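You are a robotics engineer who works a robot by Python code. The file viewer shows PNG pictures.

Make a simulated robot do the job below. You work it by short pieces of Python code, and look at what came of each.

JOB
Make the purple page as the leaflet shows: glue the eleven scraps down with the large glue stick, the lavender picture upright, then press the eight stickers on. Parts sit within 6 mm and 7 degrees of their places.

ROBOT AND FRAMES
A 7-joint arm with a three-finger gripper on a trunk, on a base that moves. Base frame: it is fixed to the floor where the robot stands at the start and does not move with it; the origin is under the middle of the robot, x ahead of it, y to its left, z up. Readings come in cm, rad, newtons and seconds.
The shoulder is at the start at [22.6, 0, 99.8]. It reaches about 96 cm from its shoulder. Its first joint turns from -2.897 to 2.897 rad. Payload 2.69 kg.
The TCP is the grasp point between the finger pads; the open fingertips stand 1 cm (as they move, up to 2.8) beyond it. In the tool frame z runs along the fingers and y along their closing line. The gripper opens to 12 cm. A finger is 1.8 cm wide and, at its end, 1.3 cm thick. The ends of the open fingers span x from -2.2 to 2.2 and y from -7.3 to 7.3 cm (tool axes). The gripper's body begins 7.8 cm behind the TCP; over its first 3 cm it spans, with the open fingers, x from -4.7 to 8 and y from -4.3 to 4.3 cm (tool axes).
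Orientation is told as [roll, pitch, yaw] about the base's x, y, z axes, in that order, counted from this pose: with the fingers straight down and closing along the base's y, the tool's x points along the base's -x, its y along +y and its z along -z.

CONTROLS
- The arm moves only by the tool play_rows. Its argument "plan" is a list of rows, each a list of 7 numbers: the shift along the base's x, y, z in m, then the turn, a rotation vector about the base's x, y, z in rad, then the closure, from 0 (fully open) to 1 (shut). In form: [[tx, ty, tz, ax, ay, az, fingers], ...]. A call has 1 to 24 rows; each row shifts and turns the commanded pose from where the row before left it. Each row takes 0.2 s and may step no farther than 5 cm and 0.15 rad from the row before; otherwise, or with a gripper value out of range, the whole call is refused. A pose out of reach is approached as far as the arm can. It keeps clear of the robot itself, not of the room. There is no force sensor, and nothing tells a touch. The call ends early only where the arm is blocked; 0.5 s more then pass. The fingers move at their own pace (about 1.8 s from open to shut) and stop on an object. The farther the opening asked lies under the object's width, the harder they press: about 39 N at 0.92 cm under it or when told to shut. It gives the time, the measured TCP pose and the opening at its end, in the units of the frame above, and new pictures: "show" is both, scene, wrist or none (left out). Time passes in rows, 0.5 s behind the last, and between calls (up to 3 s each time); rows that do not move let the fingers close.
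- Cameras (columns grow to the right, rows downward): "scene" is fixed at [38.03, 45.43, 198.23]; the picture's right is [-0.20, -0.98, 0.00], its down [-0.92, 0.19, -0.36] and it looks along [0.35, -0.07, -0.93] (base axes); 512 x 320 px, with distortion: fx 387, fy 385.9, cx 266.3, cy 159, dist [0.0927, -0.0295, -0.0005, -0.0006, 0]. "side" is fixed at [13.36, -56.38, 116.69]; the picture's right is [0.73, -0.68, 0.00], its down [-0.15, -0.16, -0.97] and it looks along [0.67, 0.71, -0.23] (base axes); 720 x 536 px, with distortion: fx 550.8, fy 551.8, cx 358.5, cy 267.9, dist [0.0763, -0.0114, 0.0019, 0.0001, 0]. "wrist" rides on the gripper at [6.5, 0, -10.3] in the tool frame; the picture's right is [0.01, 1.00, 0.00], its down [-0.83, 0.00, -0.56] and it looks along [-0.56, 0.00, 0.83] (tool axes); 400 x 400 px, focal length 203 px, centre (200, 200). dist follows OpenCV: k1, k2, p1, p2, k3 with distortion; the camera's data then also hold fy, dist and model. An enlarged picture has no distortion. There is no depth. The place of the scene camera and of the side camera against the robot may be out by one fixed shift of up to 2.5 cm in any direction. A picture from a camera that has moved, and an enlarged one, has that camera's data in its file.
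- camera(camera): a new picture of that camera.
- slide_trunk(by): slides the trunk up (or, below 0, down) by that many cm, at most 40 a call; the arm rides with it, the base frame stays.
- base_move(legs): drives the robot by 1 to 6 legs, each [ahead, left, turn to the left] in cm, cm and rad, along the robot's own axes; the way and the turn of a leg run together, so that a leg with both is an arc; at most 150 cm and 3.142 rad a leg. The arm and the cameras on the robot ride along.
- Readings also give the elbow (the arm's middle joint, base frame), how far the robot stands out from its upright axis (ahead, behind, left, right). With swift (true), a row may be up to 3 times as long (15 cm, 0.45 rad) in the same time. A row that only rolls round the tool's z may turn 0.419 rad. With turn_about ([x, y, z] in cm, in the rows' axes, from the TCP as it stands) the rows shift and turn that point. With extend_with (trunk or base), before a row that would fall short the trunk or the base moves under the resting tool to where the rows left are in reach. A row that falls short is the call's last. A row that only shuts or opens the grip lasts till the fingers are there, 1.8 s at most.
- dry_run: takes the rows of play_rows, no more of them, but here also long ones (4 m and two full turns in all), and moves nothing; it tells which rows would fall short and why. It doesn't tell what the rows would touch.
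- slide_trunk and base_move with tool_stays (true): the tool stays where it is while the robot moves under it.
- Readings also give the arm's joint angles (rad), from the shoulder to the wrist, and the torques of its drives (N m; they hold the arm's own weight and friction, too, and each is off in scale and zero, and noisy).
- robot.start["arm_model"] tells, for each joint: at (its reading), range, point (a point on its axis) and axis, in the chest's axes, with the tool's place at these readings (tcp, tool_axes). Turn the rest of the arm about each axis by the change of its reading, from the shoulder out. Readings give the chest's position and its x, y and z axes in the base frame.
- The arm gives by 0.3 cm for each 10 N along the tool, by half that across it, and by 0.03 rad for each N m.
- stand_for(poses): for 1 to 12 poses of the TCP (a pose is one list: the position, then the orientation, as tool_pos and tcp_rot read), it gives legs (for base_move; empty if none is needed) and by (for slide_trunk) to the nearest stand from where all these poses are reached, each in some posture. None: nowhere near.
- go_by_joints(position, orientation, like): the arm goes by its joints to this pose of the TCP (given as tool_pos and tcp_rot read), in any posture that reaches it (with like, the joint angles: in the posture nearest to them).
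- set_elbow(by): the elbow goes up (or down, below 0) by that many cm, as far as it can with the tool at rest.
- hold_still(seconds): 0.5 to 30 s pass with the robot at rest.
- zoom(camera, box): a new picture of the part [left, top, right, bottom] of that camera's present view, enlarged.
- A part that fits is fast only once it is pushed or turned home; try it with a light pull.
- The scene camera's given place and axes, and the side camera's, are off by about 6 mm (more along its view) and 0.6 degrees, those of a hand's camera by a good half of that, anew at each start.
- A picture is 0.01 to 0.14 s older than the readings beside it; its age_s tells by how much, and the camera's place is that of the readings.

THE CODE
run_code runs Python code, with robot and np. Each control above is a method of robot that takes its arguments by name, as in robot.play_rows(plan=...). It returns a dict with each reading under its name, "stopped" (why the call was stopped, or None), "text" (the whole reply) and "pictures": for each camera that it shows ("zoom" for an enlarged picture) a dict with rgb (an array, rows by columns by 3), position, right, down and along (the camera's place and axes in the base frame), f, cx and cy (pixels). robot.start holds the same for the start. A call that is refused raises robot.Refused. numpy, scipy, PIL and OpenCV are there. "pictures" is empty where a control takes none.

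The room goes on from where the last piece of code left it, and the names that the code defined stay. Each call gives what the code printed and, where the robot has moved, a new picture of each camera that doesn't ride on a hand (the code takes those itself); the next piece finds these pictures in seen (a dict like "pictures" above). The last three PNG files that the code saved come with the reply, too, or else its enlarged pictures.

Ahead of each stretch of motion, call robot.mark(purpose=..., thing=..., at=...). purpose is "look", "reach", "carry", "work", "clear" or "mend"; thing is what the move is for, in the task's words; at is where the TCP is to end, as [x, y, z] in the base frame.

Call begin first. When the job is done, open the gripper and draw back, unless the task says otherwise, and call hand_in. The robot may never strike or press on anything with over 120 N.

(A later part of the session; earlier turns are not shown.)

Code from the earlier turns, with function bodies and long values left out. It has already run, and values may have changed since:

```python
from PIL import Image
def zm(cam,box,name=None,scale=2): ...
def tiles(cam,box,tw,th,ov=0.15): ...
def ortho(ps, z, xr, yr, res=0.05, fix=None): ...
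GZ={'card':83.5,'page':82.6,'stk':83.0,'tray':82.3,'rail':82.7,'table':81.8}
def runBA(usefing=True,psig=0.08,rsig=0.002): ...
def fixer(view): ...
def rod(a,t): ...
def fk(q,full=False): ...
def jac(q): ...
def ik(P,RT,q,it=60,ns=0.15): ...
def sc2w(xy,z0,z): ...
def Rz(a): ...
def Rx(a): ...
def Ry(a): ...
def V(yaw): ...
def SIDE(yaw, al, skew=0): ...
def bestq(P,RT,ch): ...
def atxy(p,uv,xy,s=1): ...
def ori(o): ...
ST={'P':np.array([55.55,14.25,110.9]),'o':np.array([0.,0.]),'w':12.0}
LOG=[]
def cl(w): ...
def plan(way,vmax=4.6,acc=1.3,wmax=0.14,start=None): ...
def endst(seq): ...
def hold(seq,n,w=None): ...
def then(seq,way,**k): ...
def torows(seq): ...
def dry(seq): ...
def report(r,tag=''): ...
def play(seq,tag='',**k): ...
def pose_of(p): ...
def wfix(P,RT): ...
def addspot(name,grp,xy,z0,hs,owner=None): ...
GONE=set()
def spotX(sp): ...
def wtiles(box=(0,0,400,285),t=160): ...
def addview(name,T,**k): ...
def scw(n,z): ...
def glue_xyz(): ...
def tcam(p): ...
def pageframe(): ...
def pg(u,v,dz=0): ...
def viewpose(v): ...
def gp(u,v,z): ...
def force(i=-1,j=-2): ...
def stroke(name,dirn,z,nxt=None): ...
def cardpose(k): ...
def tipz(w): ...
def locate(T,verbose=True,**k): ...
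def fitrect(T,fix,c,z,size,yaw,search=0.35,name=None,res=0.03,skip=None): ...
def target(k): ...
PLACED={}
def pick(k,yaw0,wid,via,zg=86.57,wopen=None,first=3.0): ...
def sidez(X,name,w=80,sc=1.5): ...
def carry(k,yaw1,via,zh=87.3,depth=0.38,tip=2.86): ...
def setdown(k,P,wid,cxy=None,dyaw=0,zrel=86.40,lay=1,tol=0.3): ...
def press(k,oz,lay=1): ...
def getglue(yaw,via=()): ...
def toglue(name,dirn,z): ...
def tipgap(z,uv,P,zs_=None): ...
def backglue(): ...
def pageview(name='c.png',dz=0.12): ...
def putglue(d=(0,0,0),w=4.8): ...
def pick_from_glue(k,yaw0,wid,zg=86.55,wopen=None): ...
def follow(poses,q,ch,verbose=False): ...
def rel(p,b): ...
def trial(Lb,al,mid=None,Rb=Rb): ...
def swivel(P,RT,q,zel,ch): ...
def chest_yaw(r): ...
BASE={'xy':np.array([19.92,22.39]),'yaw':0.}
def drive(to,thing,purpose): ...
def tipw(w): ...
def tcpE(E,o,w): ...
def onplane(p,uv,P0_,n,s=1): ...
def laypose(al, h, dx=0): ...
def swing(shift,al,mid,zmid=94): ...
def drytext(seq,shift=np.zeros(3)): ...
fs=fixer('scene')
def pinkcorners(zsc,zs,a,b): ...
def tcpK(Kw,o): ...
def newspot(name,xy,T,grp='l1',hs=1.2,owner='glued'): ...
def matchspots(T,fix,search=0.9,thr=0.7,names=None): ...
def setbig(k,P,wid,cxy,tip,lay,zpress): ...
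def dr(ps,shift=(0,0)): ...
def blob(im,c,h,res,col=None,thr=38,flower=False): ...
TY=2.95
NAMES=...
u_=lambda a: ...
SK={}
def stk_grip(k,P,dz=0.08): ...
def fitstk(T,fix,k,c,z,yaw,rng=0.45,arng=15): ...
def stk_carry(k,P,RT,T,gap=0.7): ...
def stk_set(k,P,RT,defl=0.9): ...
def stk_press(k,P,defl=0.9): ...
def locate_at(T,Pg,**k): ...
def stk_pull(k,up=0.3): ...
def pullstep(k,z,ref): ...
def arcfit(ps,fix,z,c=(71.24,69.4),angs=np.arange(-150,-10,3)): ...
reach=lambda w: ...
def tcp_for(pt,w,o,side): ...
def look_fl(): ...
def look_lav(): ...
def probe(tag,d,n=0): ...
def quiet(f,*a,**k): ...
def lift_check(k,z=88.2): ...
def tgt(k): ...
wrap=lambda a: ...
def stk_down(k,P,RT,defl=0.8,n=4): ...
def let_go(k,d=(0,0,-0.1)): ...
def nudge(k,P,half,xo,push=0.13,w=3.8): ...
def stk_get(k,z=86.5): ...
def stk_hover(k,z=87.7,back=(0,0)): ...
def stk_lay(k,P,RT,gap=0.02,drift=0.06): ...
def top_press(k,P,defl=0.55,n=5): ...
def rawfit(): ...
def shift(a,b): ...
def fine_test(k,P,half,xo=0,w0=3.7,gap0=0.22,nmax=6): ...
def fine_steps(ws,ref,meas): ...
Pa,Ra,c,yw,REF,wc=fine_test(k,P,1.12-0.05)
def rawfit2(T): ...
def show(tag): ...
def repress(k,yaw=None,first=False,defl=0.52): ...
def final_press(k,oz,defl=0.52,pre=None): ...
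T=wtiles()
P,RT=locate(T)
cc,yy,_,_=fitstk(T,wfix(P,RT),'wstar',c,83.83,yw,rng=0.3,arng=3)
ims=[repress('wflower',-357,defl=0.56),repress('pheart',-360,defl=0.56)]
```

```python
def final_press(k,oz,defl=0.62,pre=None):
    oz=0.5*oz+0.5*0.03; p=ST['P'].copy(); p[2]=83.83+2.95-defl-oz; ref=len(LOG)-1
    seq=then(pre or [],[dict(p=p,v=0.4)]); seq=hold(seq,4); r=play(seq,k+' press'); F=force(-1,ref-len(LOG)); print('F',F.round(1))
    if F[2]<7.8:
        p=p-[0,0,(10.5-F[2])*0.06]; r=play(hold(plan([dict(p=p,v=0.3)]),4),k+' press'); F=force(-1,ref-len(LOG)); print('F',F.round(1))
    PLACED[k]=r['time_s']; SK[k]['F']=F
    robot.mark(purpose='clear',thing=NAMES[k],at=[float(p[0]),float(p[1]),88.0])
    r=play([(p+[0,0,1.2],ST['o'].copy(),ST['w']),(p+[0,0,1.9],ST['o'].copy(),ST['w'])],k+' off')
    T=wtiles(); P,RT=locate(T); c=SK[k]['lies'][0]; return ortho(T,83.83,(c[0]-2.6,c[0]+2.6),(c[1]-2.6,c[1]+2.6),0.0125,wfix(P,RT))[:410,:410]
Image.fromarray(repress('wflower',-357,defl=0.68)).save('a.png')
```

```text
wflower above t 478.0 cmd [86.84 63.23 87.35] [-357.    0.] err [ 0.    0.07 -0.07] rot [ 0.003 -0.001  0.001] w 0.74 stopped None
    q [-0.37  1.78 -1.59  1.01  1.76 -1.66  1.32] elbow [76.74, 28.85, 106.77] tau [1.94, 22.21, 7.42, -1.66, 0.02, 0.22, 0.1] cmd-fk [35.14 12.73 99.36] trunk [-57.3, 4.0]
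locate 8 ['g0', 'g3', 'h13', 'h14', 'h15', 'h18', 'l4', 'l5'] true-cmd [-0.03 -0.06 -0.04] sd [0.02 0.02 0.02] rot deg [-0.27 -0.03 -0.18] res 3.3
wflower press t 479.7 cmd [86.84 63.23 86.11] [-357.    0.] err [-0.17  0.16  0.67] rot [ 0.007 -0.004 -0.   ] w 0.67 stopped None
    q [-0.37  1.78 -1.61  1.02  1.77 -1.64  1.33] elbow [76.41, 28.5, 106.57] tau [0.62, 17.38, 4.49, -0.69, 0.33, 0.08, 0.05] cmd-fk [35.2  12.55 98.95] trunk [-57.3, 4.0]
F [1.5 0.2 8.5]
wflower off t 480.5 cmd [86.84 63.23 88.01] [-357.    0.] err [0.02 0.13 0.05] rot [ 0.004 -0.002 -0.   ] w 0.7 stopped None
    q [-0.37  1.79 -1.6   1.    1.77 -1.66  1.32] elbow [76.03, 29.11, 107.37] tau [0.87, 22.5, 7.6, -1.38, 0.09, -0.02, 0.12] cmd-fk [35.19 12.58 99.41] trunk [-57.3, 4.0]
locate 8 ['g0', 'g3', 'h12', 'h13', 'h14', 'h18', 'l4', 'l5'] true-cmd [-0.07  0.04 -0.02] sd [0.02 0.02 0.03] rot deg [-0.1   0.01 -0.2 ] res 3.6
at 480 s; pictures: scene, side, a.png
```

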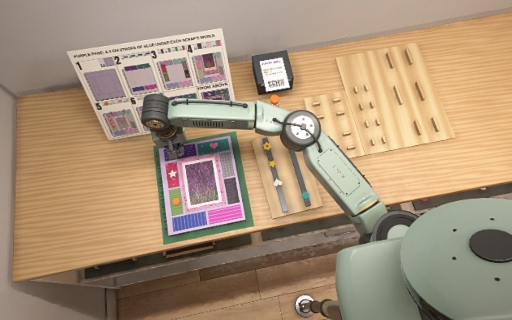

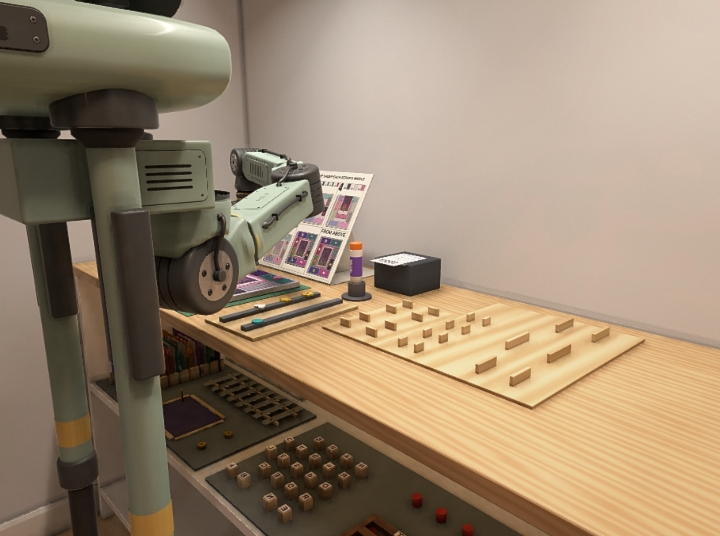

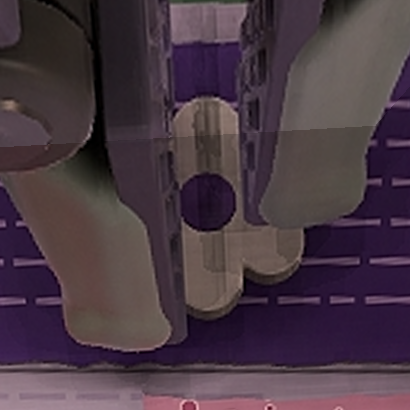

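```python
SK['yflower'].update(y1=-360+TY,y2=-360); SK['tealdot'].update(y1=-360+TY,y2=-360); SK['wheart'].update(y1=-360+TY,y2=-180)
SK['ystar'].update(y1=-378+TY,y2=-342); SK['ystar']['g']=SK['ystar']['c']+0.13*u_(SK['ystar']['y1']-90)
def press_on(k,P):
    s=SK[k]; assert s['err'][0]<0.3 and abs(s['err'][1])<3.5,'look first'
    c,yw=s['lies']; ctr=c-(0.25*u_(yw) if 'heart' in k else 0); d=ctr-P[:2]; g=ST['P'][:2]+(d if np.linalg.norm(d)>0.2 else 0); oz=(P-ST['P'])[2]
    robot.mark(purpose='work',thing='press the '+NAMES[k]+' on',at=[*map(float,g),86.1])
    pre=hold([(np.r_[g,ST['P'][2]],ST['o'].copy(),0.7)],2); ST_=ST['P'].copy()
    oz=0.5*oz+0.5*0.03; p=np.r_[g,83.83+2.95-0.68-oz]; ref=len(LOG)-1
    seq=then(pre,[dict(p=p,v=0.4)]); seq=hold(seq,4); r=play(seq,k+' press'); F=force(-1,ref-len(LOG)); print('F',F.round(1))
    if F[2]<7.8:
        p=p-[0,0,(10.5-F[2])*0.06]; r=play(hold(plan([dict(p=p,v=0.3)]),4),k+' press'); F=force(-1,ref-len(LOG)); print('F',F.round(1))
    PLACED[k]=r['time_s']; s['F']=F
    robot.mark(purpose='clear',thing=NAMES[k],at=[float(p[0]),float(p[1]),88.0])
    r=play([(p+[0,0,1.2],ST['o'].copy(),ST['w']),(p+[0,0,1.9],ST['o'].copy(),ST['w'])],k+' off')
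    T=wtiles(); P,RT=locate(T); Image.fromarray(ortho(T,83.83,(c[0]-2.6,c[0]+2.6),(c[1]-2.6,c[1]+2.6),0.0125,wfix(P,RT))).save('c.png')
k='yflower'; s=SK[k]
T,P,RT=stk_get(k,86.45); assert abs(LOG[-1][2]['gripper_width']-s['wid'])<0.25
T,P,RT=stk_carry(k,P,RT,T); T,P,RT=stk_lay(k,P,RT)
```

```text
yflower hover t 482.8 cmd [83.36 35.9  87.7 ] [-357.    0.] err [-0.14  0.23  0.14] rot [ 0.006 -0.002  0.001] w 3.93 stopped None
    q [ 0.46  1.81 -1.42  1.95  1.85 -1.61  1.45] elbow [77.48, 0.45, 108.74] tau [0.76, 14.25, 8.64, -2.73, 0.04, 0.05, 0.02] cmd-fk [35.05 12.53 99.52] trunk [-57.3, 4.0]
locate 7 ['s_yflower', 's_ystar', 'g2', 'sr0', 'h13', 'h16', 'h17'] true-cmd [-0.18  0.24  0.2 ] sd [0.03 0.02 0.04] rot deg [ 0.07 -0.03 -0.11] res 4.3
seen [83.34 35.94] off [-0.01  0.04] 2.9 0.059
yflower grip t 484.5 cmd [83.53 35.7  86.41] [-357.    0.] err [-0.05  0.27  0.18] rot [ 0.004 -0.002  0.001] w 2.44 stopped None
    q [ 0.46  1.79 -1.44  1.96  1.82 -1.6   1.45] elbow [77.62, 0.25, 107.98] tau [1.2, 14.8, 9.05, -1.82, 0.05, 0.12, 0.03] cmd-fk [35.02 12.47 99.53] trunk [-57.3, 4.0]
F [ 0.3 -0.1 -0.8]
locate 5 ['s_ystar', 'g2', 'sr0', 'h16', 'h17'] true-cmd [-0.16  0.29  0.15] sd [0.03 0.03 0.05] rot deg [ 0.09 -0.03 -0.11] res 5.5
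gripped [83.3  35.96] 2.5 tips z 83.45
held [83.3  35.96] 2.5 0.058
in tool [ 0.07 -0.03  2.74]
yflower over t 487.4 cmd [64.5  63.26 87.19] [-359.6    0. ] err [-0.13  0.2   0.18] rot [ 0.    -0.005  0.004] w 2.44 stopped None
    q [-0.39  1.87 -1.58  1.6   1.87 -1.56  1.96] elbow [75.48, 29.18, 110.38] tau [1.23, 17.01, 9.39, -2.26, 0.06, 0.22, 0.03] cmd-fk [35.25 12.7  99.46] trunk [-57.3, 4.0]
locate 11 ['g6', 'g7', 'g8', 'h1', 'h5', 'h6', 'h7', 'h8', 'h10', 'l0', 'l3'] true-cmd [-0.24  0.1   0.22] sd [0.02 0.02 0.03] rot deg [ 0.03 -0.17  0.28] res 3.2
expected [64.2  63.34 84.66] 0.3 seen [64.18 63.34] 1.0 0.057 target [64.43 63.23 83.3 ]
yflower laid t 489.4 cmd [64.73 63.1  87.45] [-360.6    0. ] err [0.01 0.17 0.25] rot [-0.    -0.004  0.003] w 3.01 stopped None
    q [-0.38  1.88 -1.58  1.6   1.87 -1.56  1.98] elbow [75.37, 28.9, 110.75] tau [0.89, 17.47, 8.55, -2.78, 0.1, 0.04, -0.04] cmd-fk [35.14 12.67 99.63] trunk [-57.3, 4.0]
locate 12 ['g6', 'g7', 'g8', 'g10', 'h1', 'h2', 'h5', 'h6', 'h7', 'h8', 'h10', 'l3'] true-cmd [-0.16  0.07  0.14] sd [0.02 0.02 0.03] rot deg [ 0.08 -0.11  0.14] res 3.0
lies [64.56 63.15] off [ 0.13 -0.08] -0.4 0.06
at 489 s; pictures: scene, side, a.png, b.png
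```

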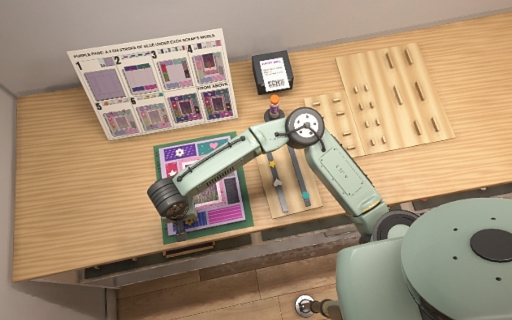

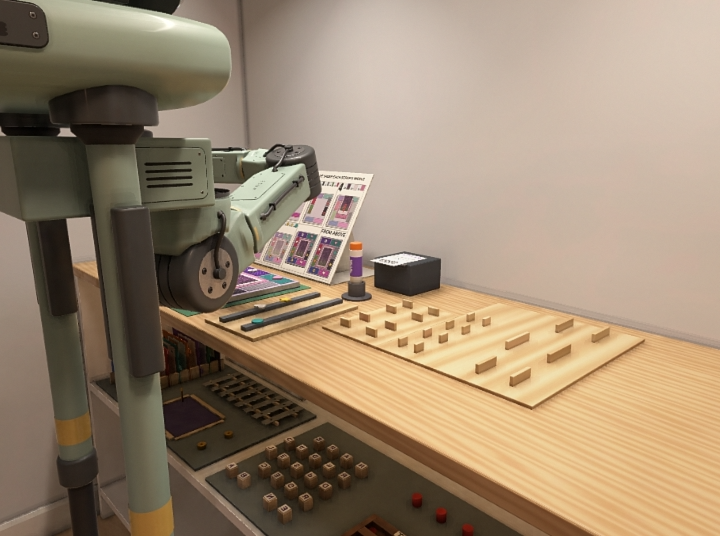

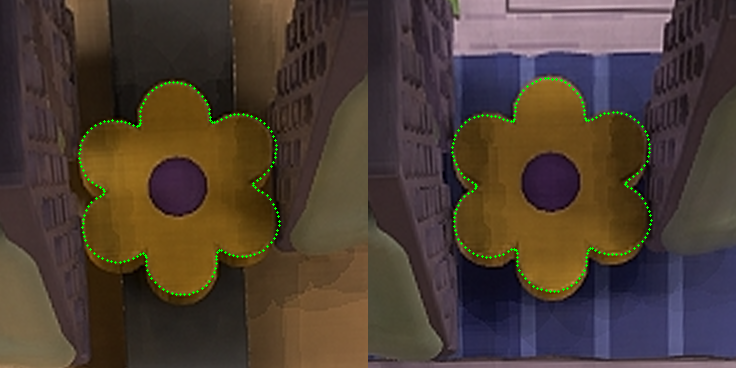

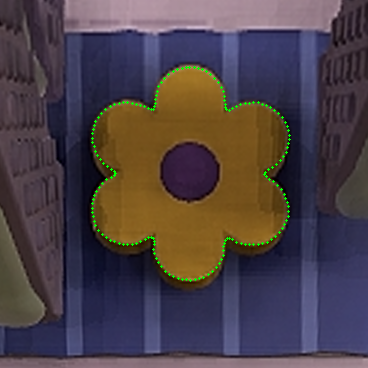

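```python
press_on(k,P)
g=SK['tealdot']['g']
for d in (0,0.5,1.0,2.0): print(d,dr([((65,60,91),(-360,0)),((g[0]-d*0.8,g[1]-d*0.6,91),(-357,0)),((g[0]-d*0.8,g[1]-d*0.6,86.4),(-357,0))]))
```

```text
yflower press t 492.2 cmd [64.73 63.1  86.01] [-360.6    0. ] err [-0.11  0.22  0.89] rot [ 0.003 -0.004  0.002] w 0.77 stopped None
    q [-0.38  1.86 -1.58  1.61  1.86 -1.54  1.98] elbow [75.66, 28.84, 109.9] tau [1.44, 12.91, 3.99, -1.69, -0.27, 0.16, 0.11] cmd-fk [35.23 12.65 99.06] trunk [-57.3, 4.0]
F [-1.2 -1.1 12.6]
yflower off t 493.0 cmd [64.73 63.1  87.91] [-360.6    0. ] err [0.03 0.18 0.2 ] rot [ 0.001 -0.004  0.002] w 0.77 stopped None
    q [-0.38  1.89 -1.58  1.6   1.89 -1.56  1.97] elbow [75.2, 28.92, 111.08] tau [1.35, 17.12, 9.04, -2.53, 0.15, -0.01, 0.13] cmd-fk [35.17 12.72 99.54] trunk [-57.3, 4.0]
locate 10 ['g7', 'g8', 'h0', 'h1', 'h2', 'h5', 'h6', 'h7', 'h10', 'l0'] true-cmd [-0.12  0.07  0.13] sd [0.02 0.02 0.03] rot deg [-0.03 -0.13  0.1 ] res 2.7
0 every row is in reach
0.5 would fall short: row 3 (row 3: joint 4 at its end (1 is at the shoulder); short by 0.9 cm and 0.0 rad; the last pose is in reach with the trunk moved by -5.0 cm; with extend_with the robot looks for a place from which the rows are in reach)
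1.0 would fall short: row 3 (row 3: joint 4 at its end (1 is at the shoulder); short by 2.0 cm and 0.0 rad; the last pose is in reach with the trunk moved by -5.0 cm; with extend_with the robot looks for a place from which the rows are in reach)
2.0 would fall short: row 3 (row 3: joint 4 at its end (1 is at the shoulder); short by 3.6 cm and 0.0 rad; the last pose is in reach with the trunk moved by -5.0 cm; with extend_with the robot looks for a place from which the rows are in reach)
at 493 s; pictures: scene, side, c.png
```

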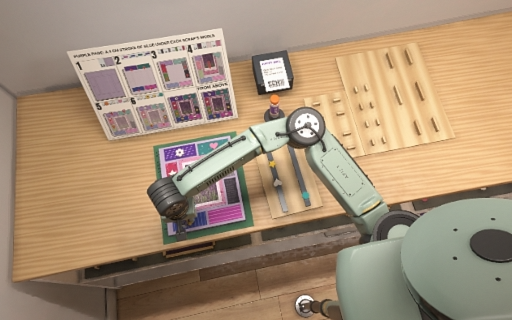

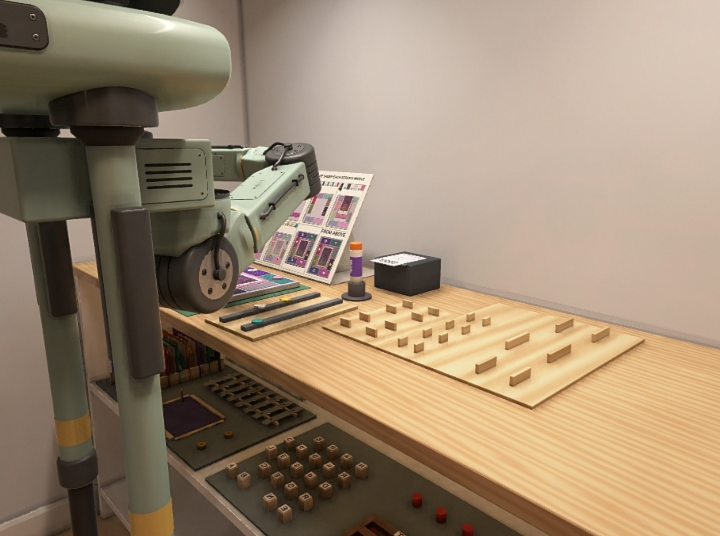

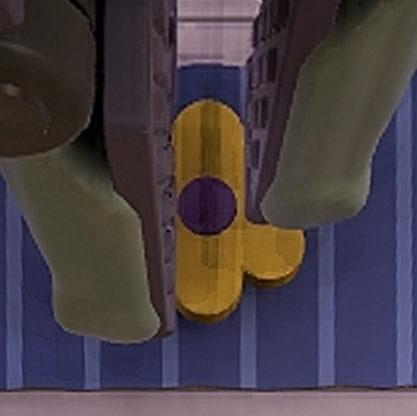

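```python
k='tealdot'; s=SK[k]; g=s['g']; a=ST['P'].copy()
robot.mark(purpose='reach',thing=NAMES[k],at=[*map(float,g),86.5])
r=play(plan([dict(p=[a[0],a[1]-2,91],r=2.5,w=s['wid']+1.4),dict(p=[g[0]+0.1,g[1]+7,90.5],o=(s['y1'],0))]),k+' on the way')
r=drive(BASE['xy']+[0,-7],NAMES[k],'reach')
T=wtiles(); P,RT=locate(T,search=1.5); print(P,ST)
Image.fromarray(ortho(T,GZ['stk'],(60,75),(23,40),0.025,wfix(P,RT))).save('a.png')
```

```text
tealdot on the way t 495.5 cmd [65.25 34.77 90.5 ] [-357.    0.] err [0.02 0.22 0.12] rot [ 0.003  0.001 -0.   ] w 3.57 stopped None
    q [ 0.44  1.82 -1.17  2.38  2.03 -1.65  1.95] elbow [77.31, 1.05, 109.74] tau [0.86, 10.98, 6.39, -3.57, 0.2, -0.02, 0.11] cmd-fk [35.   12.72 99.34] trunk [-57.3, 4.0]
time_s: 496.8
tool_pos: [65.18, 28.06, 90.54]
tcp_rot: [0.002, 0.002, 0.051]
gripper_width: 3.57
joint angles: [0.435, 1.824, -1.175, 2.375, 2.032, -1.648, 1.95]
joint torques: [0.51, 11.66, 7.01, -3.68, 0.1, 0.04, 0.09]
elbow: [77.3, -5.73, 109.71]
trunk travel left (down, up): [-57.1, 4.2]
robot x, y, heading: [22.27, 6.49, -0.01]
stands out: [62.8, 30.6, 30.6, 30.6]
chest position: [34.66, 6.2, 99.38]
chest axes: [[1.0, -0.0085, 0.0], [0.0085, 1.0, 0.0001], [0.0, -0.0001, 1.0]]
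moved tool [-0.053 -6.894 -0.019] chest [-0.1  -6.95  0.  ] yaw -0.005729168869555212
base t 496.8 cmd [65.2  27.88 90.5 ] [-357.1    0. ] err [-0.02  0.18  0.04] rot [ 0.002  0.002 -0.   ] w 3.57 stopped None
    q [ 0.44  1.82 -1.18  2.38  2.03 -1.65  1.95] elbow [77.3, -5.73, 109.71] tau [0.51, 11.66, 7.01, -3.68, 0.1, 0.04, 0.09] cmd-fk [34.89  5.73 99.32] trunk [-57.1, 4.2]
locate 4 ['g7', 'sr3', 'h6', 'h7'] true-cmd [-0.16  0.11  0.08] sd [0.05 0.04 0.07] rot deg [ 0.04 -0.07 -0.21] res 1.7
[65.035 27.985 90.577] {'P': array([65.199, 27.876, 90.5  ]), 'o': array([-357.056,    0.   ]), 'w': 3.56}
at 497 s; pictures: scene, side, a.png
```

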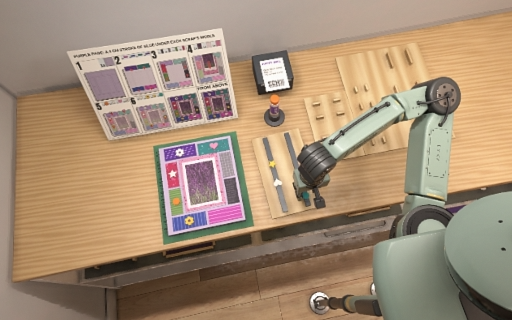

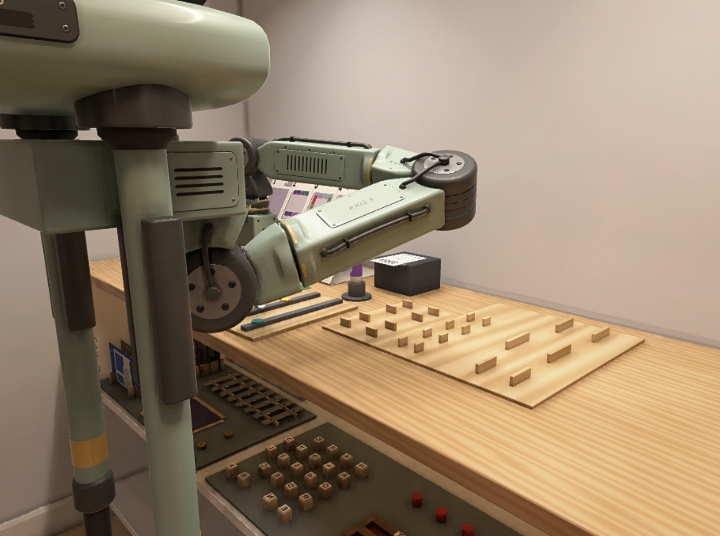

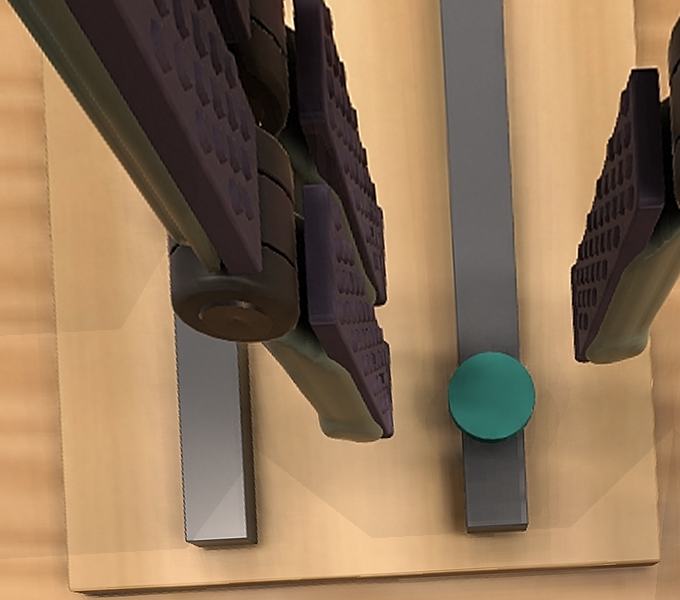

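```python
c,yw,v,q_=fitstk(T,wfix(P,RT),k,s['org'],GZ['stk'],TY); off=P-ST['P']; print(c); p=np.r_[c-off[:2],86.45]
robot.mark(purpose='reach',thing=NAMES[k],at=p.tolist())
seq=plan([dict(p=[p[0],p[1],87.6],v=1.6,r=0.3),dict(p=p,v=0.7)]); seq=hold(seq,2,s['wid']-0.65); r=play(seq,k+' grip'); print('F',force().round(1))
T=wtiles(); GONE.add(k); P,RT=locate(T); P[2]=0.5*P[2]+0.5*(p[2]+0.05); assert abs(r['gripper_width']-s['wid'])<0.2
T,P,RT=stk_carry(k,P,RT,T); T,P,RT=stk_lay(k,P,RT,drift=0.08)
```

```text
[65.102 27.72 ]
tealdot grip t 498.9 cmd [65.27 27.61 86.45] [-357.1    0. ] err [0.   0.14 0.07] rot [-0.001  0.002 -0.   ] w 2.15 stopped None
    q [ 0.44  1.78 -1.28  2.43  1.93 -1.6   1.96] elbow [77.5, -5.92, 108.15] tau [0.96, 11.23, 6.55, -2.64, 0.05, 0.13, 0.06] cmd-fk [34.92  5.75 99.34] trunk [-57.1, 4.2]
F [ 0.1 -0.3  3.6]
locate 1 ['h6'] true-cmd [-0.07  0.02  0.06] sd [0.1  0.11 0.09] rot deg [ 0.01 -0.    0.01] res 0.0
held [65.19 27.65] 3.0 0.057
in tool [0.   0.01 2.74]
tealdot over t 501.3 cmd [80.04 49.43 87.18] [-360.    0.] err [0.03 0.16 0.16] rot [-0.003  0.002  0.005] w 2.15 stopped None
    q [-0.13  1.79 -1.51  1.51  1.78 -1.65  1.63] elbow [79.26, 13.5, 107.33] tau [1.44, 18.07, 9.03, -1.32, 0.04, 0.21, 0.05] cmd-fk [34.95  5.53 99.34] trunk [-57.1, 4.2]
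locate 13 ['g3', 'g4', 'g7', 'g10', 'h6', 'h7', 'h12', 'h15', 'h16', 'l2', 'l3', 'l4', 'l5'] true-cmd [0.04 0.05 0.2 ] sd [0.01 0.01 0.02] rot deg [-0.01  0.08  0.25] res 3.8
expected [80.07 49.49 84.64] 0.3 seen [80.06 49.48] 0.3 0.053 target [80.04 49.44 83.3 ]
tealdot laid t 503.6 cmd [80.02 49.31 87.45] [-360.    0.] err [0.   0.13 0.12] rot [ 0.002  0.002 -0.004] w 2.71 stopped None
    q [-0.12  1.78 -1.5   1.51  1.78 -1.65  1.65] elbow [79.26, 13.35, 107.58] tau [0.72, 18.76, 8.78, -1.43, 0.14, 0.01, 0.16] cmd-fk [35.16  5.54 99.47] trunk [-57.1, 4.2]
locate 15 ['g2', 'g3', 'g4', 'g7', 'g10', 'h6', 'h7', 'h12', 'h15', 'h16', 'h17', 'l2', 'l3', 'l4', 'l5'] true-cmd [-0.05  0.06  0.08] sd [0.01 0.01 0.02] rot deg [ 0.02  0.1  -0.27] res 4.2
lies [79.93 49.4 ] off [-0.11 -0.04] 0.0 0.06
at 504 s; pictures: scene, side, a.png, b.png
```

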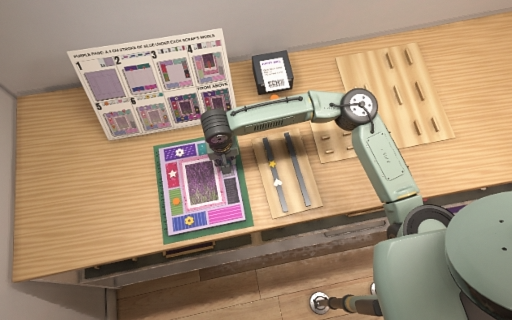

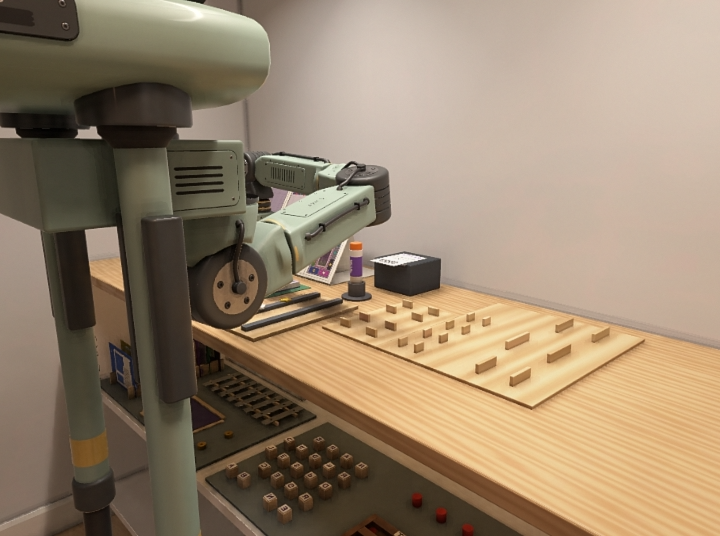

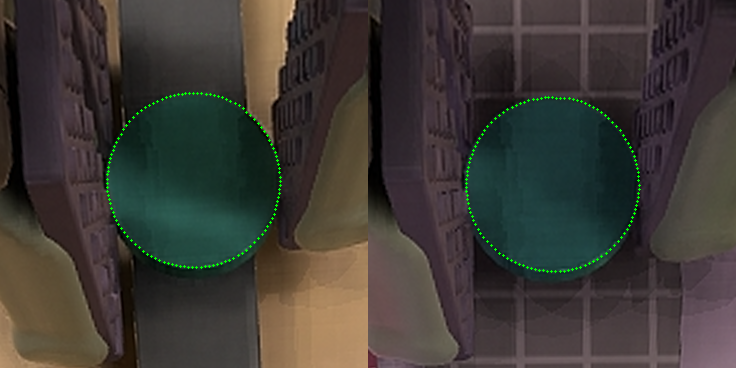

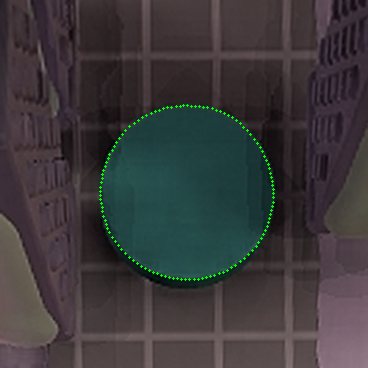

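```python
press_on(k,P)
k='ystar'; s=SK[k]
T,P,RT=stk_get(k,86.5)
TP7=tiles('scene',[150,128,260,245],85,53); print('tealdot',fitstk(TP7,fs,'tealdot',tgt('tealdot')[0][:2],83.83,0)[:2])
```

```text
tealdot press t 506.3 cmd [80.02 49.31 86.05] [-360.    0.] err [-0.01  0.03  0.77] rot [ 0.004 -0.001 -0.004] w 0.65 stopped None
    q [-0.12  1.77 -1.5   1.52  1.77 -1.64  1.65] elbow [79.24, 13.09, 106.92] tau [0.99, 13.73, 4.82, -0.98, 0.18, 0.21, 0.05] cmd-fk [35.01  5.62 98.86] trunk [-57.1, 4.2]
F [-0.  -0.8 11.6]
tealdot off t 507.2 cmd [80.02 49.31 87.95] [-360.    0.] err [0.   0.03 0.13] rot [ 0.     0.002 -0.004] w 0.65 stopped None
    q [-0.12  1.8  -1.5   1.51  1.8  -1.65  1.64] elbow [78.88, 13.71, 108.03] tau [0.74, 18.27, 9.13, -2.18, 0.09, -0.01, 0.02] cmd-fk [35.07  5.68 99.31] trunk [-57.1, 4.2]
locate 13 ['g3', 'g4', 'g7', 'h6', 'h7', 'h12', 'h14', 'h15', 'h16', 'l2', 'l3', 'l4', 'l5'] true-cmd [-0.07 -0.09  0.09] sd [0.02 0.01 0.02] rot deg [ 0.06  0.12 -0.27] res 3.9
ystar hover t 509.0 cmd [77.12 35.46 87.7 ] [-375.    0.] err [-0.    0.17  0.13] rot [-0.001 -0.002 -0.001] w 3.88 stopped None
    q [ 0.27  1.81 -1.41  1.98  1.85 -1.62  1.99] elbow [79.24, -0.53, 108.81] tau [1.24, 14.11, 8.62, -1.88, 0.14, 0.07, 0.06] cmd-fk [34.92  5.54 99.4 ] trunk [-57.1, 4.2]
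locate 7 ['s_ystar', 's_wheart', 'g2', 'g9', 'h6', 'h16', 'h17'] true-cmd [-0.03  0.17  0.17] sd [0.03 0.03 0.04] rot deg [-0.   -0.12 -0.31] res 3.3
seen [77.13 35.55] off [-0.02 -0.04] 3.4 0.059
ystar grip t 510.8 cmd [77.13 35.25 86.47] [-375.    0.] err [0.08 0.16 0.17] rot [-0.001 -0.002 -0.001] w 2.53 stopped None
    q [ 0.28  1.81 -1.44  1.99  1.84 -1.6   1.98] elbow [79.14, -0.82, 108.06] tau [1.3, 14.41, 8.57, -2.41, 0.03, 0.11, 0.02] cmd-fk [34.89  5.59 99.3 ] trunk [-57.1, 4.2]
F [-0.6 -0.2 -0.4]
locate 3 ['s_wheart', 'h16', 'h17'] true-cmd [0.01 0.15 0.03] sd [0.04 0.03 0.05] rot deg [ 0.02 -0.   -0.2 ] res 1.3
gripped [77.07 35.53] 3.3 tips z 83.45
tealdot (array([79.865, 49.411]), np.float64(1.5759211154333023e-06))
at 511 s; pictures: scene, side, c.png, b.png
```

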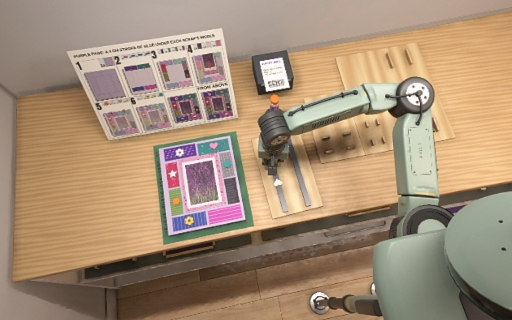

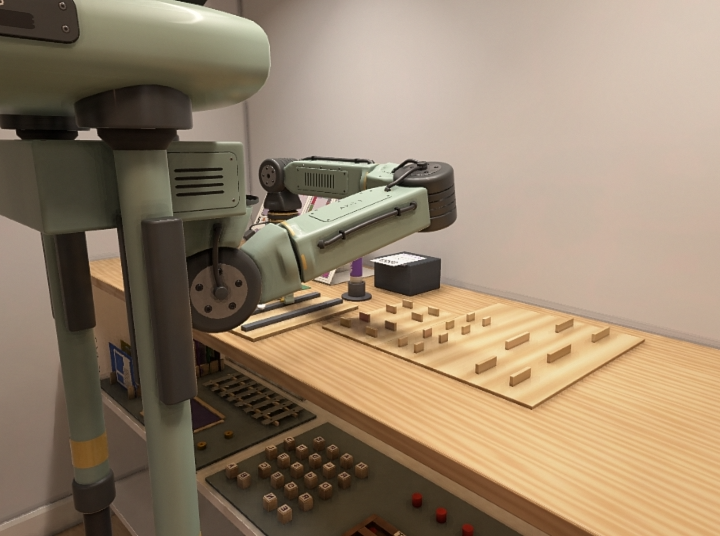

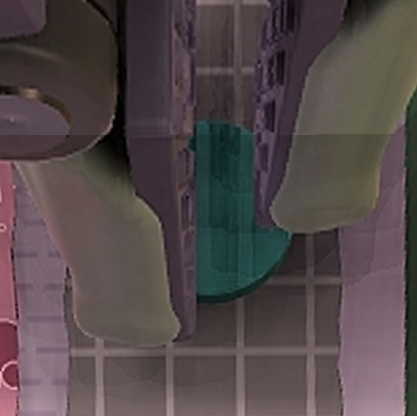

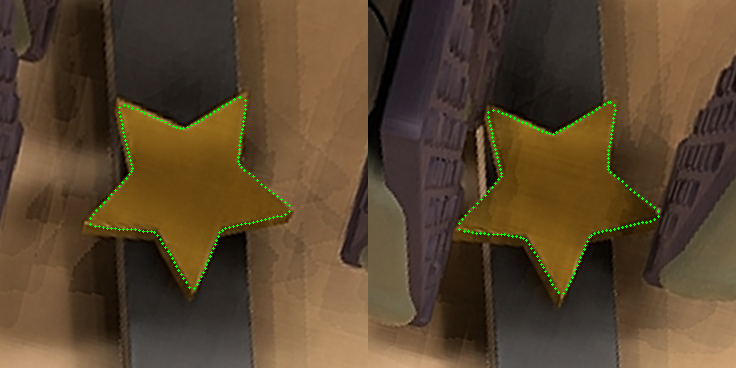

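```python
T,P,RT=stk_carry(k,P,RT,T); T,P,RT=stk_lay(k,P,RT,drift=0.03); press_on(k,P)
```

```text
held [77.07 35.53] 3.3 0.059
in tool [0.11 0.11 2.74]
ystar over t 512.8 cmd [71.37 49.37 87.19] [-342.4    0. ] err [ 0.03  0.   -0.04] rot [0.002 0.002 0.   ] w 2.53 stopped None
    q [-0.14  1.78 -1.47  1.72  1.8  -1.64  1.57] elbow [78.89, 14.2, 107.41] tau [1.03, 15.76, 9.54, -1.95, 0.06, 0.1, 0.08] cmd-fk [35.04  5.74 99.45] trunk [-57.1, 4.2]
locate 11 ['g6', 'g9', 'h0', 'h1', 'h2', 'h7', 'h8', 'h9', 'h10', 'h13', 'l1'] true-cmd [-0.12 -0.08  0.06] sd [0.01 0.01 0.02] rot deg [-0.12  0.1  -0.1 ] res 3.4
expected [71.11 49.36 84.51] 35.9 seen [71.11 49.36] 35.8 0.059 target [71.24 49.44 83.3 ]
ystar laid t 514.9 cmd [71.49 49.41 87.45] [-342.3    0. ] err [-0.09  0.13 -0.02] rot [ 0.001  0.003 -0.002] w 3.08 stopped None
    q [-0.15  1.79 -1.46  1.72  1.8  -1.65  1.57] elbow [78.72, 14.08, 107.56] tau [1.53, 16.85, 9.32, -1.79, 0.16, 0.05, 0.01] cmd-fk [35.07  5.66 99.31] trunk [-57.1, 4.2]
locate 15 ['g6', 'g7', 'g8', 'g9', 'h0', 'h1', 'h2', 'h7', 'h8', 'h9', 'h10', 'h13', 'h17', 'l1', 'l4'] true-cmd [-0.18  0.01  0.13] sd [0.01 0.01 0.02] rot deg [-0.12  0.22 -0.21] res 3.0
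lies [71.31 49.49] off [0.07 0.06] -0.1 0.06
ystar press t 517.6 cmd [71.49 49.41 86.02] [-342.3    0. ] err [0.01 0.2  0.68] rot [ 0.007  0.    -0.002] w 0.68 stopped None
    q [-0.14  1.78 -1.48  1.73  1.79 -1.62  1.57] elbow [79.04, 14.27, 107.24] tau [1.15, 12.28, 3.81, -0.37, 0.38, 0.05, 0.09] cmd-fk [35.11  5.57 98.69] trunk [-57.1, 4.2]
F [ 0.9  0.2 14.1]
ystar off t 518.6 cmd [71.49 49.41 87.92] [-342.3    0. ] err [-0.15  0.05 -0.07] rot [ 0.002  0.004 -0.001] w 0.68 stopped None
    q [-0.14  1.79 -1.46  1.72  1.81 -1.65  1.57] elbow [79.1, 14.29, 107.85] tau [1.02, 16.12, 8.9, -1.98, 0.08, 0.04, 0.09] cmd-fk [35.17  5.76 99.44] trunk [-57.1, 4.2]
locate 11 ['g6', 'h0', 'h1', 'h2', 'h8', 'h9', 'h10', 'h13', 'l0', 'l1', 'l3'] true-cmd [-0.18 -0.09  0.13] sd [0.01 0.01 0.03] rot deg [-0.1   0.2  -0.21] res 3.0
at 519 s; pictures: scene, side, a.png, b.png, c.png
```

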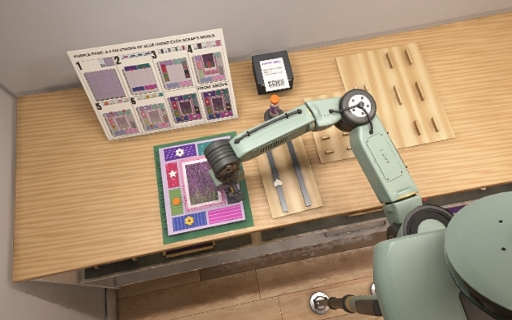

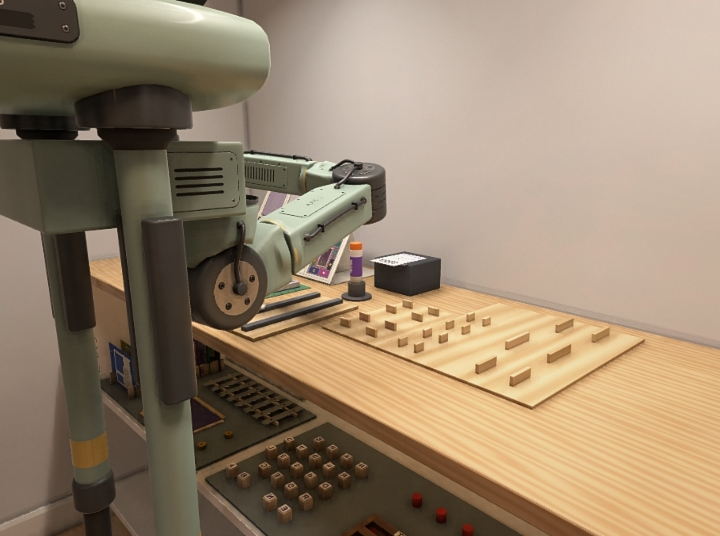

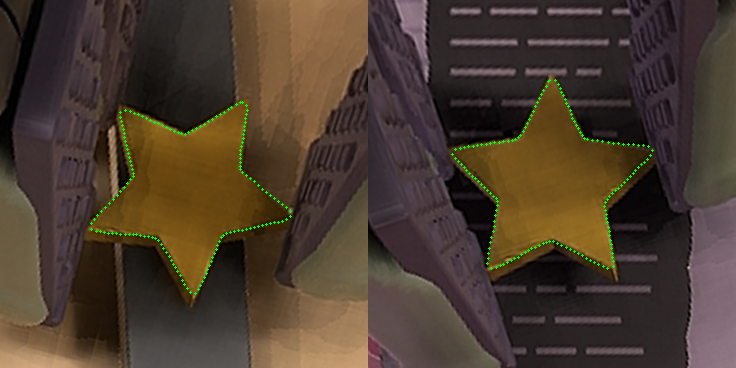

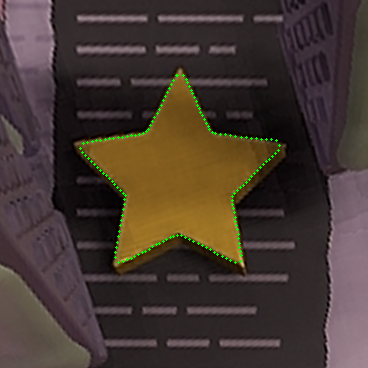

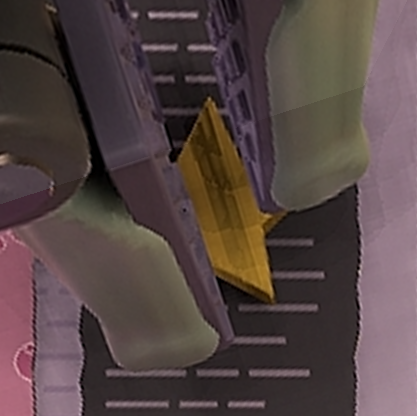

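```python
k='wheart'; s=SK[k]
T,P,RT=stk_get(k,86.45); assert 2.3<LOG[-1][2]['gripper_width']<2.75
T,P,RT=stk_carry(k,P,RT,T); T,P,RT=stk_lay(k,P,RT,drift=0.08)
```

```text
wheart hover t 520.3 cmd [70.53 35.24 87.7 ] [-357.    0.] err [-0.09  0.16  0.03] rot [ 0.001 -0.001 -0.004] w 4.07 stopped None
    q [ 0.26  1.81 -1.36  2.14  1.88 -1.62  1.86] elbow [78.99, 0.59, 108.75] tau [0.51, 12.82, 8.01, -2.73, 0.12, 0.0, 0.04] cmd-fk [35.06  5.75 99.34] trunk [-57.1, 4.2]
locate 7 ['s_wheart', 'g7', 'g10', 'h2', 'h6', 'h7', 'l4'] true-cmd [-0.2  -0.01  0.1 ] sd [0.04 0.04 0.06] rot deg [-0.08  0.11 -0.35] res 3.0
seen [70.96 35.18] off [-0.02 -0.08] 3.8 0.055
wheart grip t 522.2 cmd [70.72 35.16 86.44] [-357.    0.] err [-0.15  0.04  0.29] rot [ 0.001 -0.002 -0.001] w 2.54 stopped None
    q [ 0.26  1.79 -1.38  2.15  1.86 -1.61  1.86] elbow [79.37, 0.22, 108.04] tau [1.12, 13.1, 8.09, -2.43, 0.09, 0.06, 0.06] cmd-fk [35.03  5.76 99.18] trunk [-57.1, 4.2]
F [-0.1 -0.1 -0.1]
locate 4 ['g7', 'g10', 'h6', 'h7'] true-cmd [-0.04  0.03  0.09] sd [0.07 0.08 0.08] rot deg [ 0.01 -0.02 -0.02] res 2.7
gripped [71.01 35.23] 2.2 tips z 83.45
held [71.01 35.23] 2.2 0.058
in tool [-0.34  0.01  2.74]
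wheart over t 527.5 cmd [65.2  51.4  89.42] [-179.2    0. ] err [ 0.08  0.15 -0.06] rot [ 0.004 -0.002  0.003] w 2.54 stopped None
    q [-0.26  1.74 -1.37  1.74  1.78 -1.73 -1.12] elbow [78.32, 18.24, 106.58] tau [1.02, 16.12, 9.48, -1.5, -0.04, 0.21, 0.05] cmd-fk [35.    5.67 99.59] trunk [-57.1, 4.2]
wheart over t 528.3 cmd [64.77 52.65 87.18] [-179.2    0. ] err [0.05 0.18 0.09] rot [-0.001  0.002  0.   ] w 2.54 stopped None
    q [-0.3   1.71 -1.4   1.73  1.74 -1.71 -1.11] elbow [77.69, 19.68, 105.04] tau [1.25, 16.07, 9.14, -1.3, 0.02, 0.2, 0.09] cmd-fk [35.15  5.64 99.47] trunk [-57.1, 4.2]
locate 7 ['g8', 'h0', 'h2', 'h10', 'h11', 'l0', 'l1'] true-cmd [0.   0.02 0.18] sd [0.02 0.02 0.03] rot deg [-0.05  0.08 -0.07] res 3.5
expected [64.44 52.65 84.63] 180.0 seen [64.42 52.64] 180.7 0.054 target [64.44 52.63 83.3 ]
wheart laid t 530.3 cmd [64.78 52.72 87.45] [-180.1    0. ] err [-0.03  0.21 -0.01] rot [0.001 0.002 0.003] w 3.26 stopped None
    q [-0.3   1.71 -1.4   1.72  1.74 -1.72 -1.1 ] elbow [77.69, 19.68, 105.04] tau [0.92, 16.38, 8.81, -1.27, -0.01, -0.01, 0.13] cmd-fk [35.08  5.7  99.46] trunk [-57.1, 4.2]
locate 8 ['g8', 'h0', 'h2', 'h5', 'h10', 'h11', 'l0', 'l1'] true-cmd [0.03 0.03 0.17] sd [0.02 0.01 0.03] rot deg [-0.07 -0.    0.18] res 4.3
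lies [64.38 52.74] off [-0.05  0.11] 1.7 0.06
at 530 s; pictures: scene, side, a.png, b.png
```

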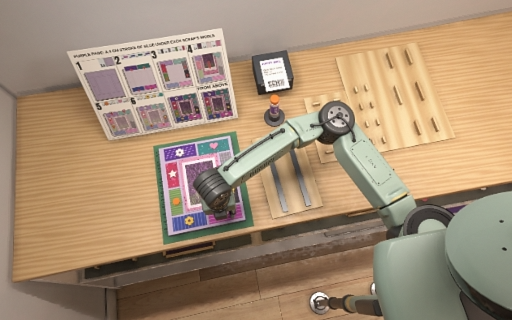

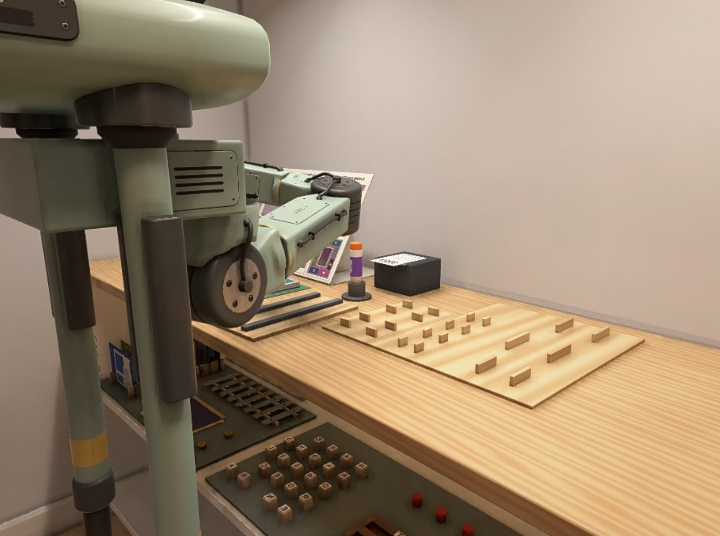

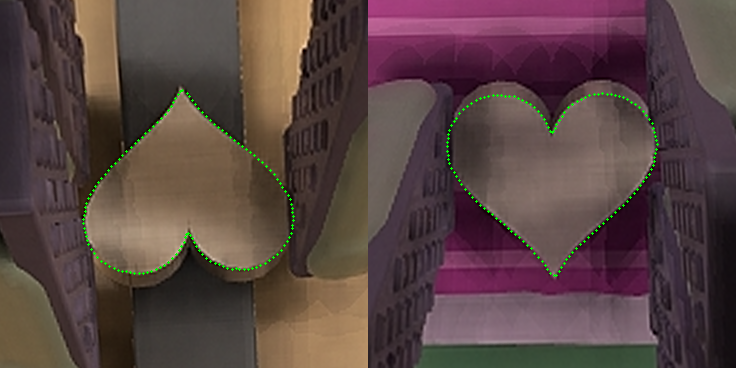

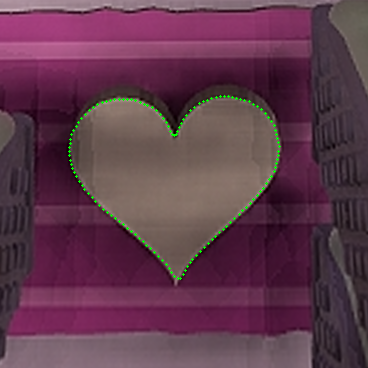

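```python
press_on(k,P)
print(dr([((65,50,93),(-180,0)),((68,32,100),(-180,0))]))
```

```text
wheart press t 533.0 cmd [64.78 52.72 86.  ] [-180.1    0. ] err [0.09 0.06 0.79] rot [0.004 0.001 0.002] w 0.73 stopped None
    q [-0.3   1.71 -1.42  1.73  1.74 -1.7  -1.1 ] elbow [77.96, 19.26, 104.81] tau [1.55, 12.75, 5.11, -1.16, -0.27, 0.03, 0.08] cmd-fk [35.13  5.67 98.71] trunk [-57.1, 4.2]
F [-1.  -0.7 10.4]
wheart off t 533.9 cmd [64.78 52.72 87.9 ] [-180.1    0. ] err [-0.01  0.11  0.22] rot [-0.    -0.001  0.003] w 0.73 stopped None
    q [-0.3   1.73 -1.4   1.72  1.75 -1.72 -1.1 ] elbow [77.5, 19.58, 105.57] tau [1.32, 16.18, 8.96, -1.12, 0.07, 0.03, 0.08] cmd-fk [35.07  5.83 99.26] trunk [-57.1, 4.2]
locate 9 ['g8', 'h0', 'h1', 'h2', 'h5', 'h10', 'h11', 'l0', 'l1'] true-cmd [ 0.11 -0.07  0.22] sd [0.02 0.01 0.03] rot deg [-0.13  0.04  0.22] res 4.7
every row is in reach
at 534 s; pictures: scene, side, c.png
```

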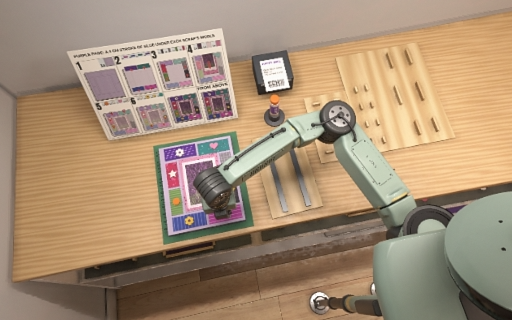

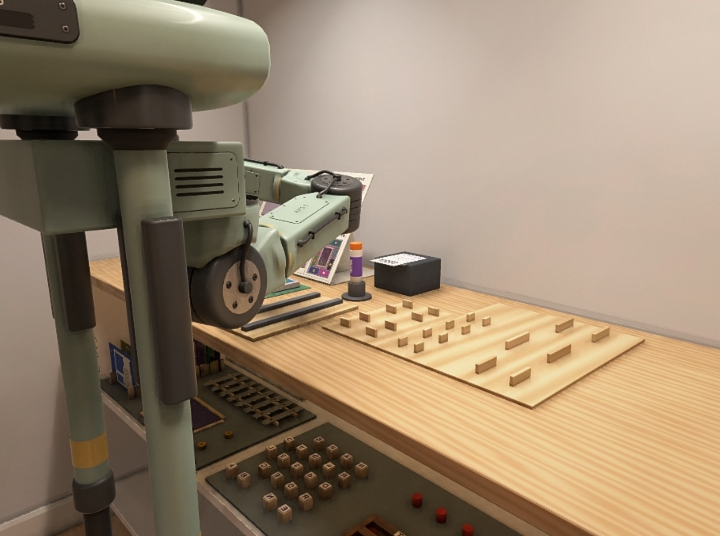

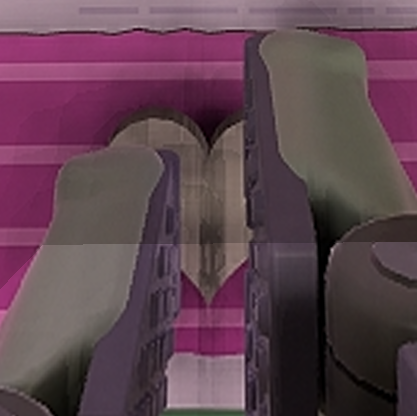

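```python
a=ST['P'].copy()
robot.mark(purpose='clear',thing='finished purple page',at=[68,32,100])
r=play(plan([dict(p=[a[0],a[1]-1,94],r=4,w=12),dict(p=[68,32,100])]),'draw back')
TPF=pageview('a.png')
for k in ('purple','teal','blue','magenta','red','green','grey','black','pink','white','lav'):
    X,ty,sz=target(k); lay={'white':2,'lav':3}.get(k,1); f=fitrect(TPF,fs,X[:2],GZ['page']+0.12*lay,sz,ty,search=0.55 if k=='pink' else 0.35); print(k,'off mm',((f[0]-X[:2])*10).round(1),'turn',round(f[1]-ty,2),f[3])
for k in SK:
    X,ty=tgt(k); f=fitstk(TPF,fs,k,X[:2],83.83,ty,rng=0.5,arng=9); print(k,'off mm',((f[0]-X[:2])*10).round(1),'turn',round(wrap(f[1]-ty),1),'press',SK[k]['F'].round(1))
sidez([76,58,84],'b.png',130); zm('scene',[240,40,330,135],'c.png',1.6)
```

```text
draw back t 536.2 cmd [ 68.  32. 100.] [-180.1    0. ] err [ 0.05 -0.06  0.19] rot [-0.    -0.003  0.001] w 12.0 stopped None
    q [ 0.3   1.9  -1.04  2.08  2.13 -1.83 -1.2 ] elbow [77.46, -1.15, 112.66] tau [1.01, 12.67, 7.02, -4.3, 0.14, -0.1, 0.15] cmd-fk [34.88  5.76 99.17] trunk [-57.1, 4.2]
purple off mm [0.6 0.2] turn 0.59 [42, 64, 25, 25]
teal off mm [-2.   0.5] turn 0.02 [63, 64, 25, 25]
blue off mm [-0.2 -0.6] turn 0.09 [64, 64, 25, 25]
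magenta off mm [-0.7 -0.4] turn 0.37 [63, 64, 25, 25]
red off mm [-1.6  0.2] turn 0.12 [21, 21, 50, 49]
green off mm [-1.1 -0.5] turn 0.01 [21, 21, 52, 52]
grey off mm [-0.8  0.5] turn 0.43 [21, 21, 52, 49]
black off mm [-0.3 -0.2] turn 0.02 [21, 21, 52, 52]
pink off mm [ 2.1 -0.1] turn 0.35 [36, 36, 46, 55]
white off mm [-0.8  0.6] turn 0.12 [66, 63, 93, 96]
lav off mm [-1.6  0.6] turn 0.15 [54, 51, 83, 77]
wflower off mm [-1.   0.6] turn 0.0 press [1.5 0.2 8.5]
orange off mm [-0.5 -2.1] turn -0.0 press [1.1 2.6 6.9]
wstar off mm [ 0.2 -1.4] turn 0.0 press [1.2 0.1 8.4]
pheart off mm [-0.6 -1.5] turn -1.4 press [ 0.1 -0.8  8.7]
tealdot off mm [-1.7 -0.3] turn 0.0 press [-0.  -0.8 11.6]
ystar off mm [0.6 0.6] turn 0.0 press [ 0.9  0.2 14.1]
wheart off mm [-0.6  1. ] turn 0.0 press [-1.  -0.7 10.4]
yflower off mm [ 1.  -0.6] turn 0.0 press [-1.2 -1.1 12.6]
at 536 s; pictures: scene, side, a.png, b.png, c.png
```

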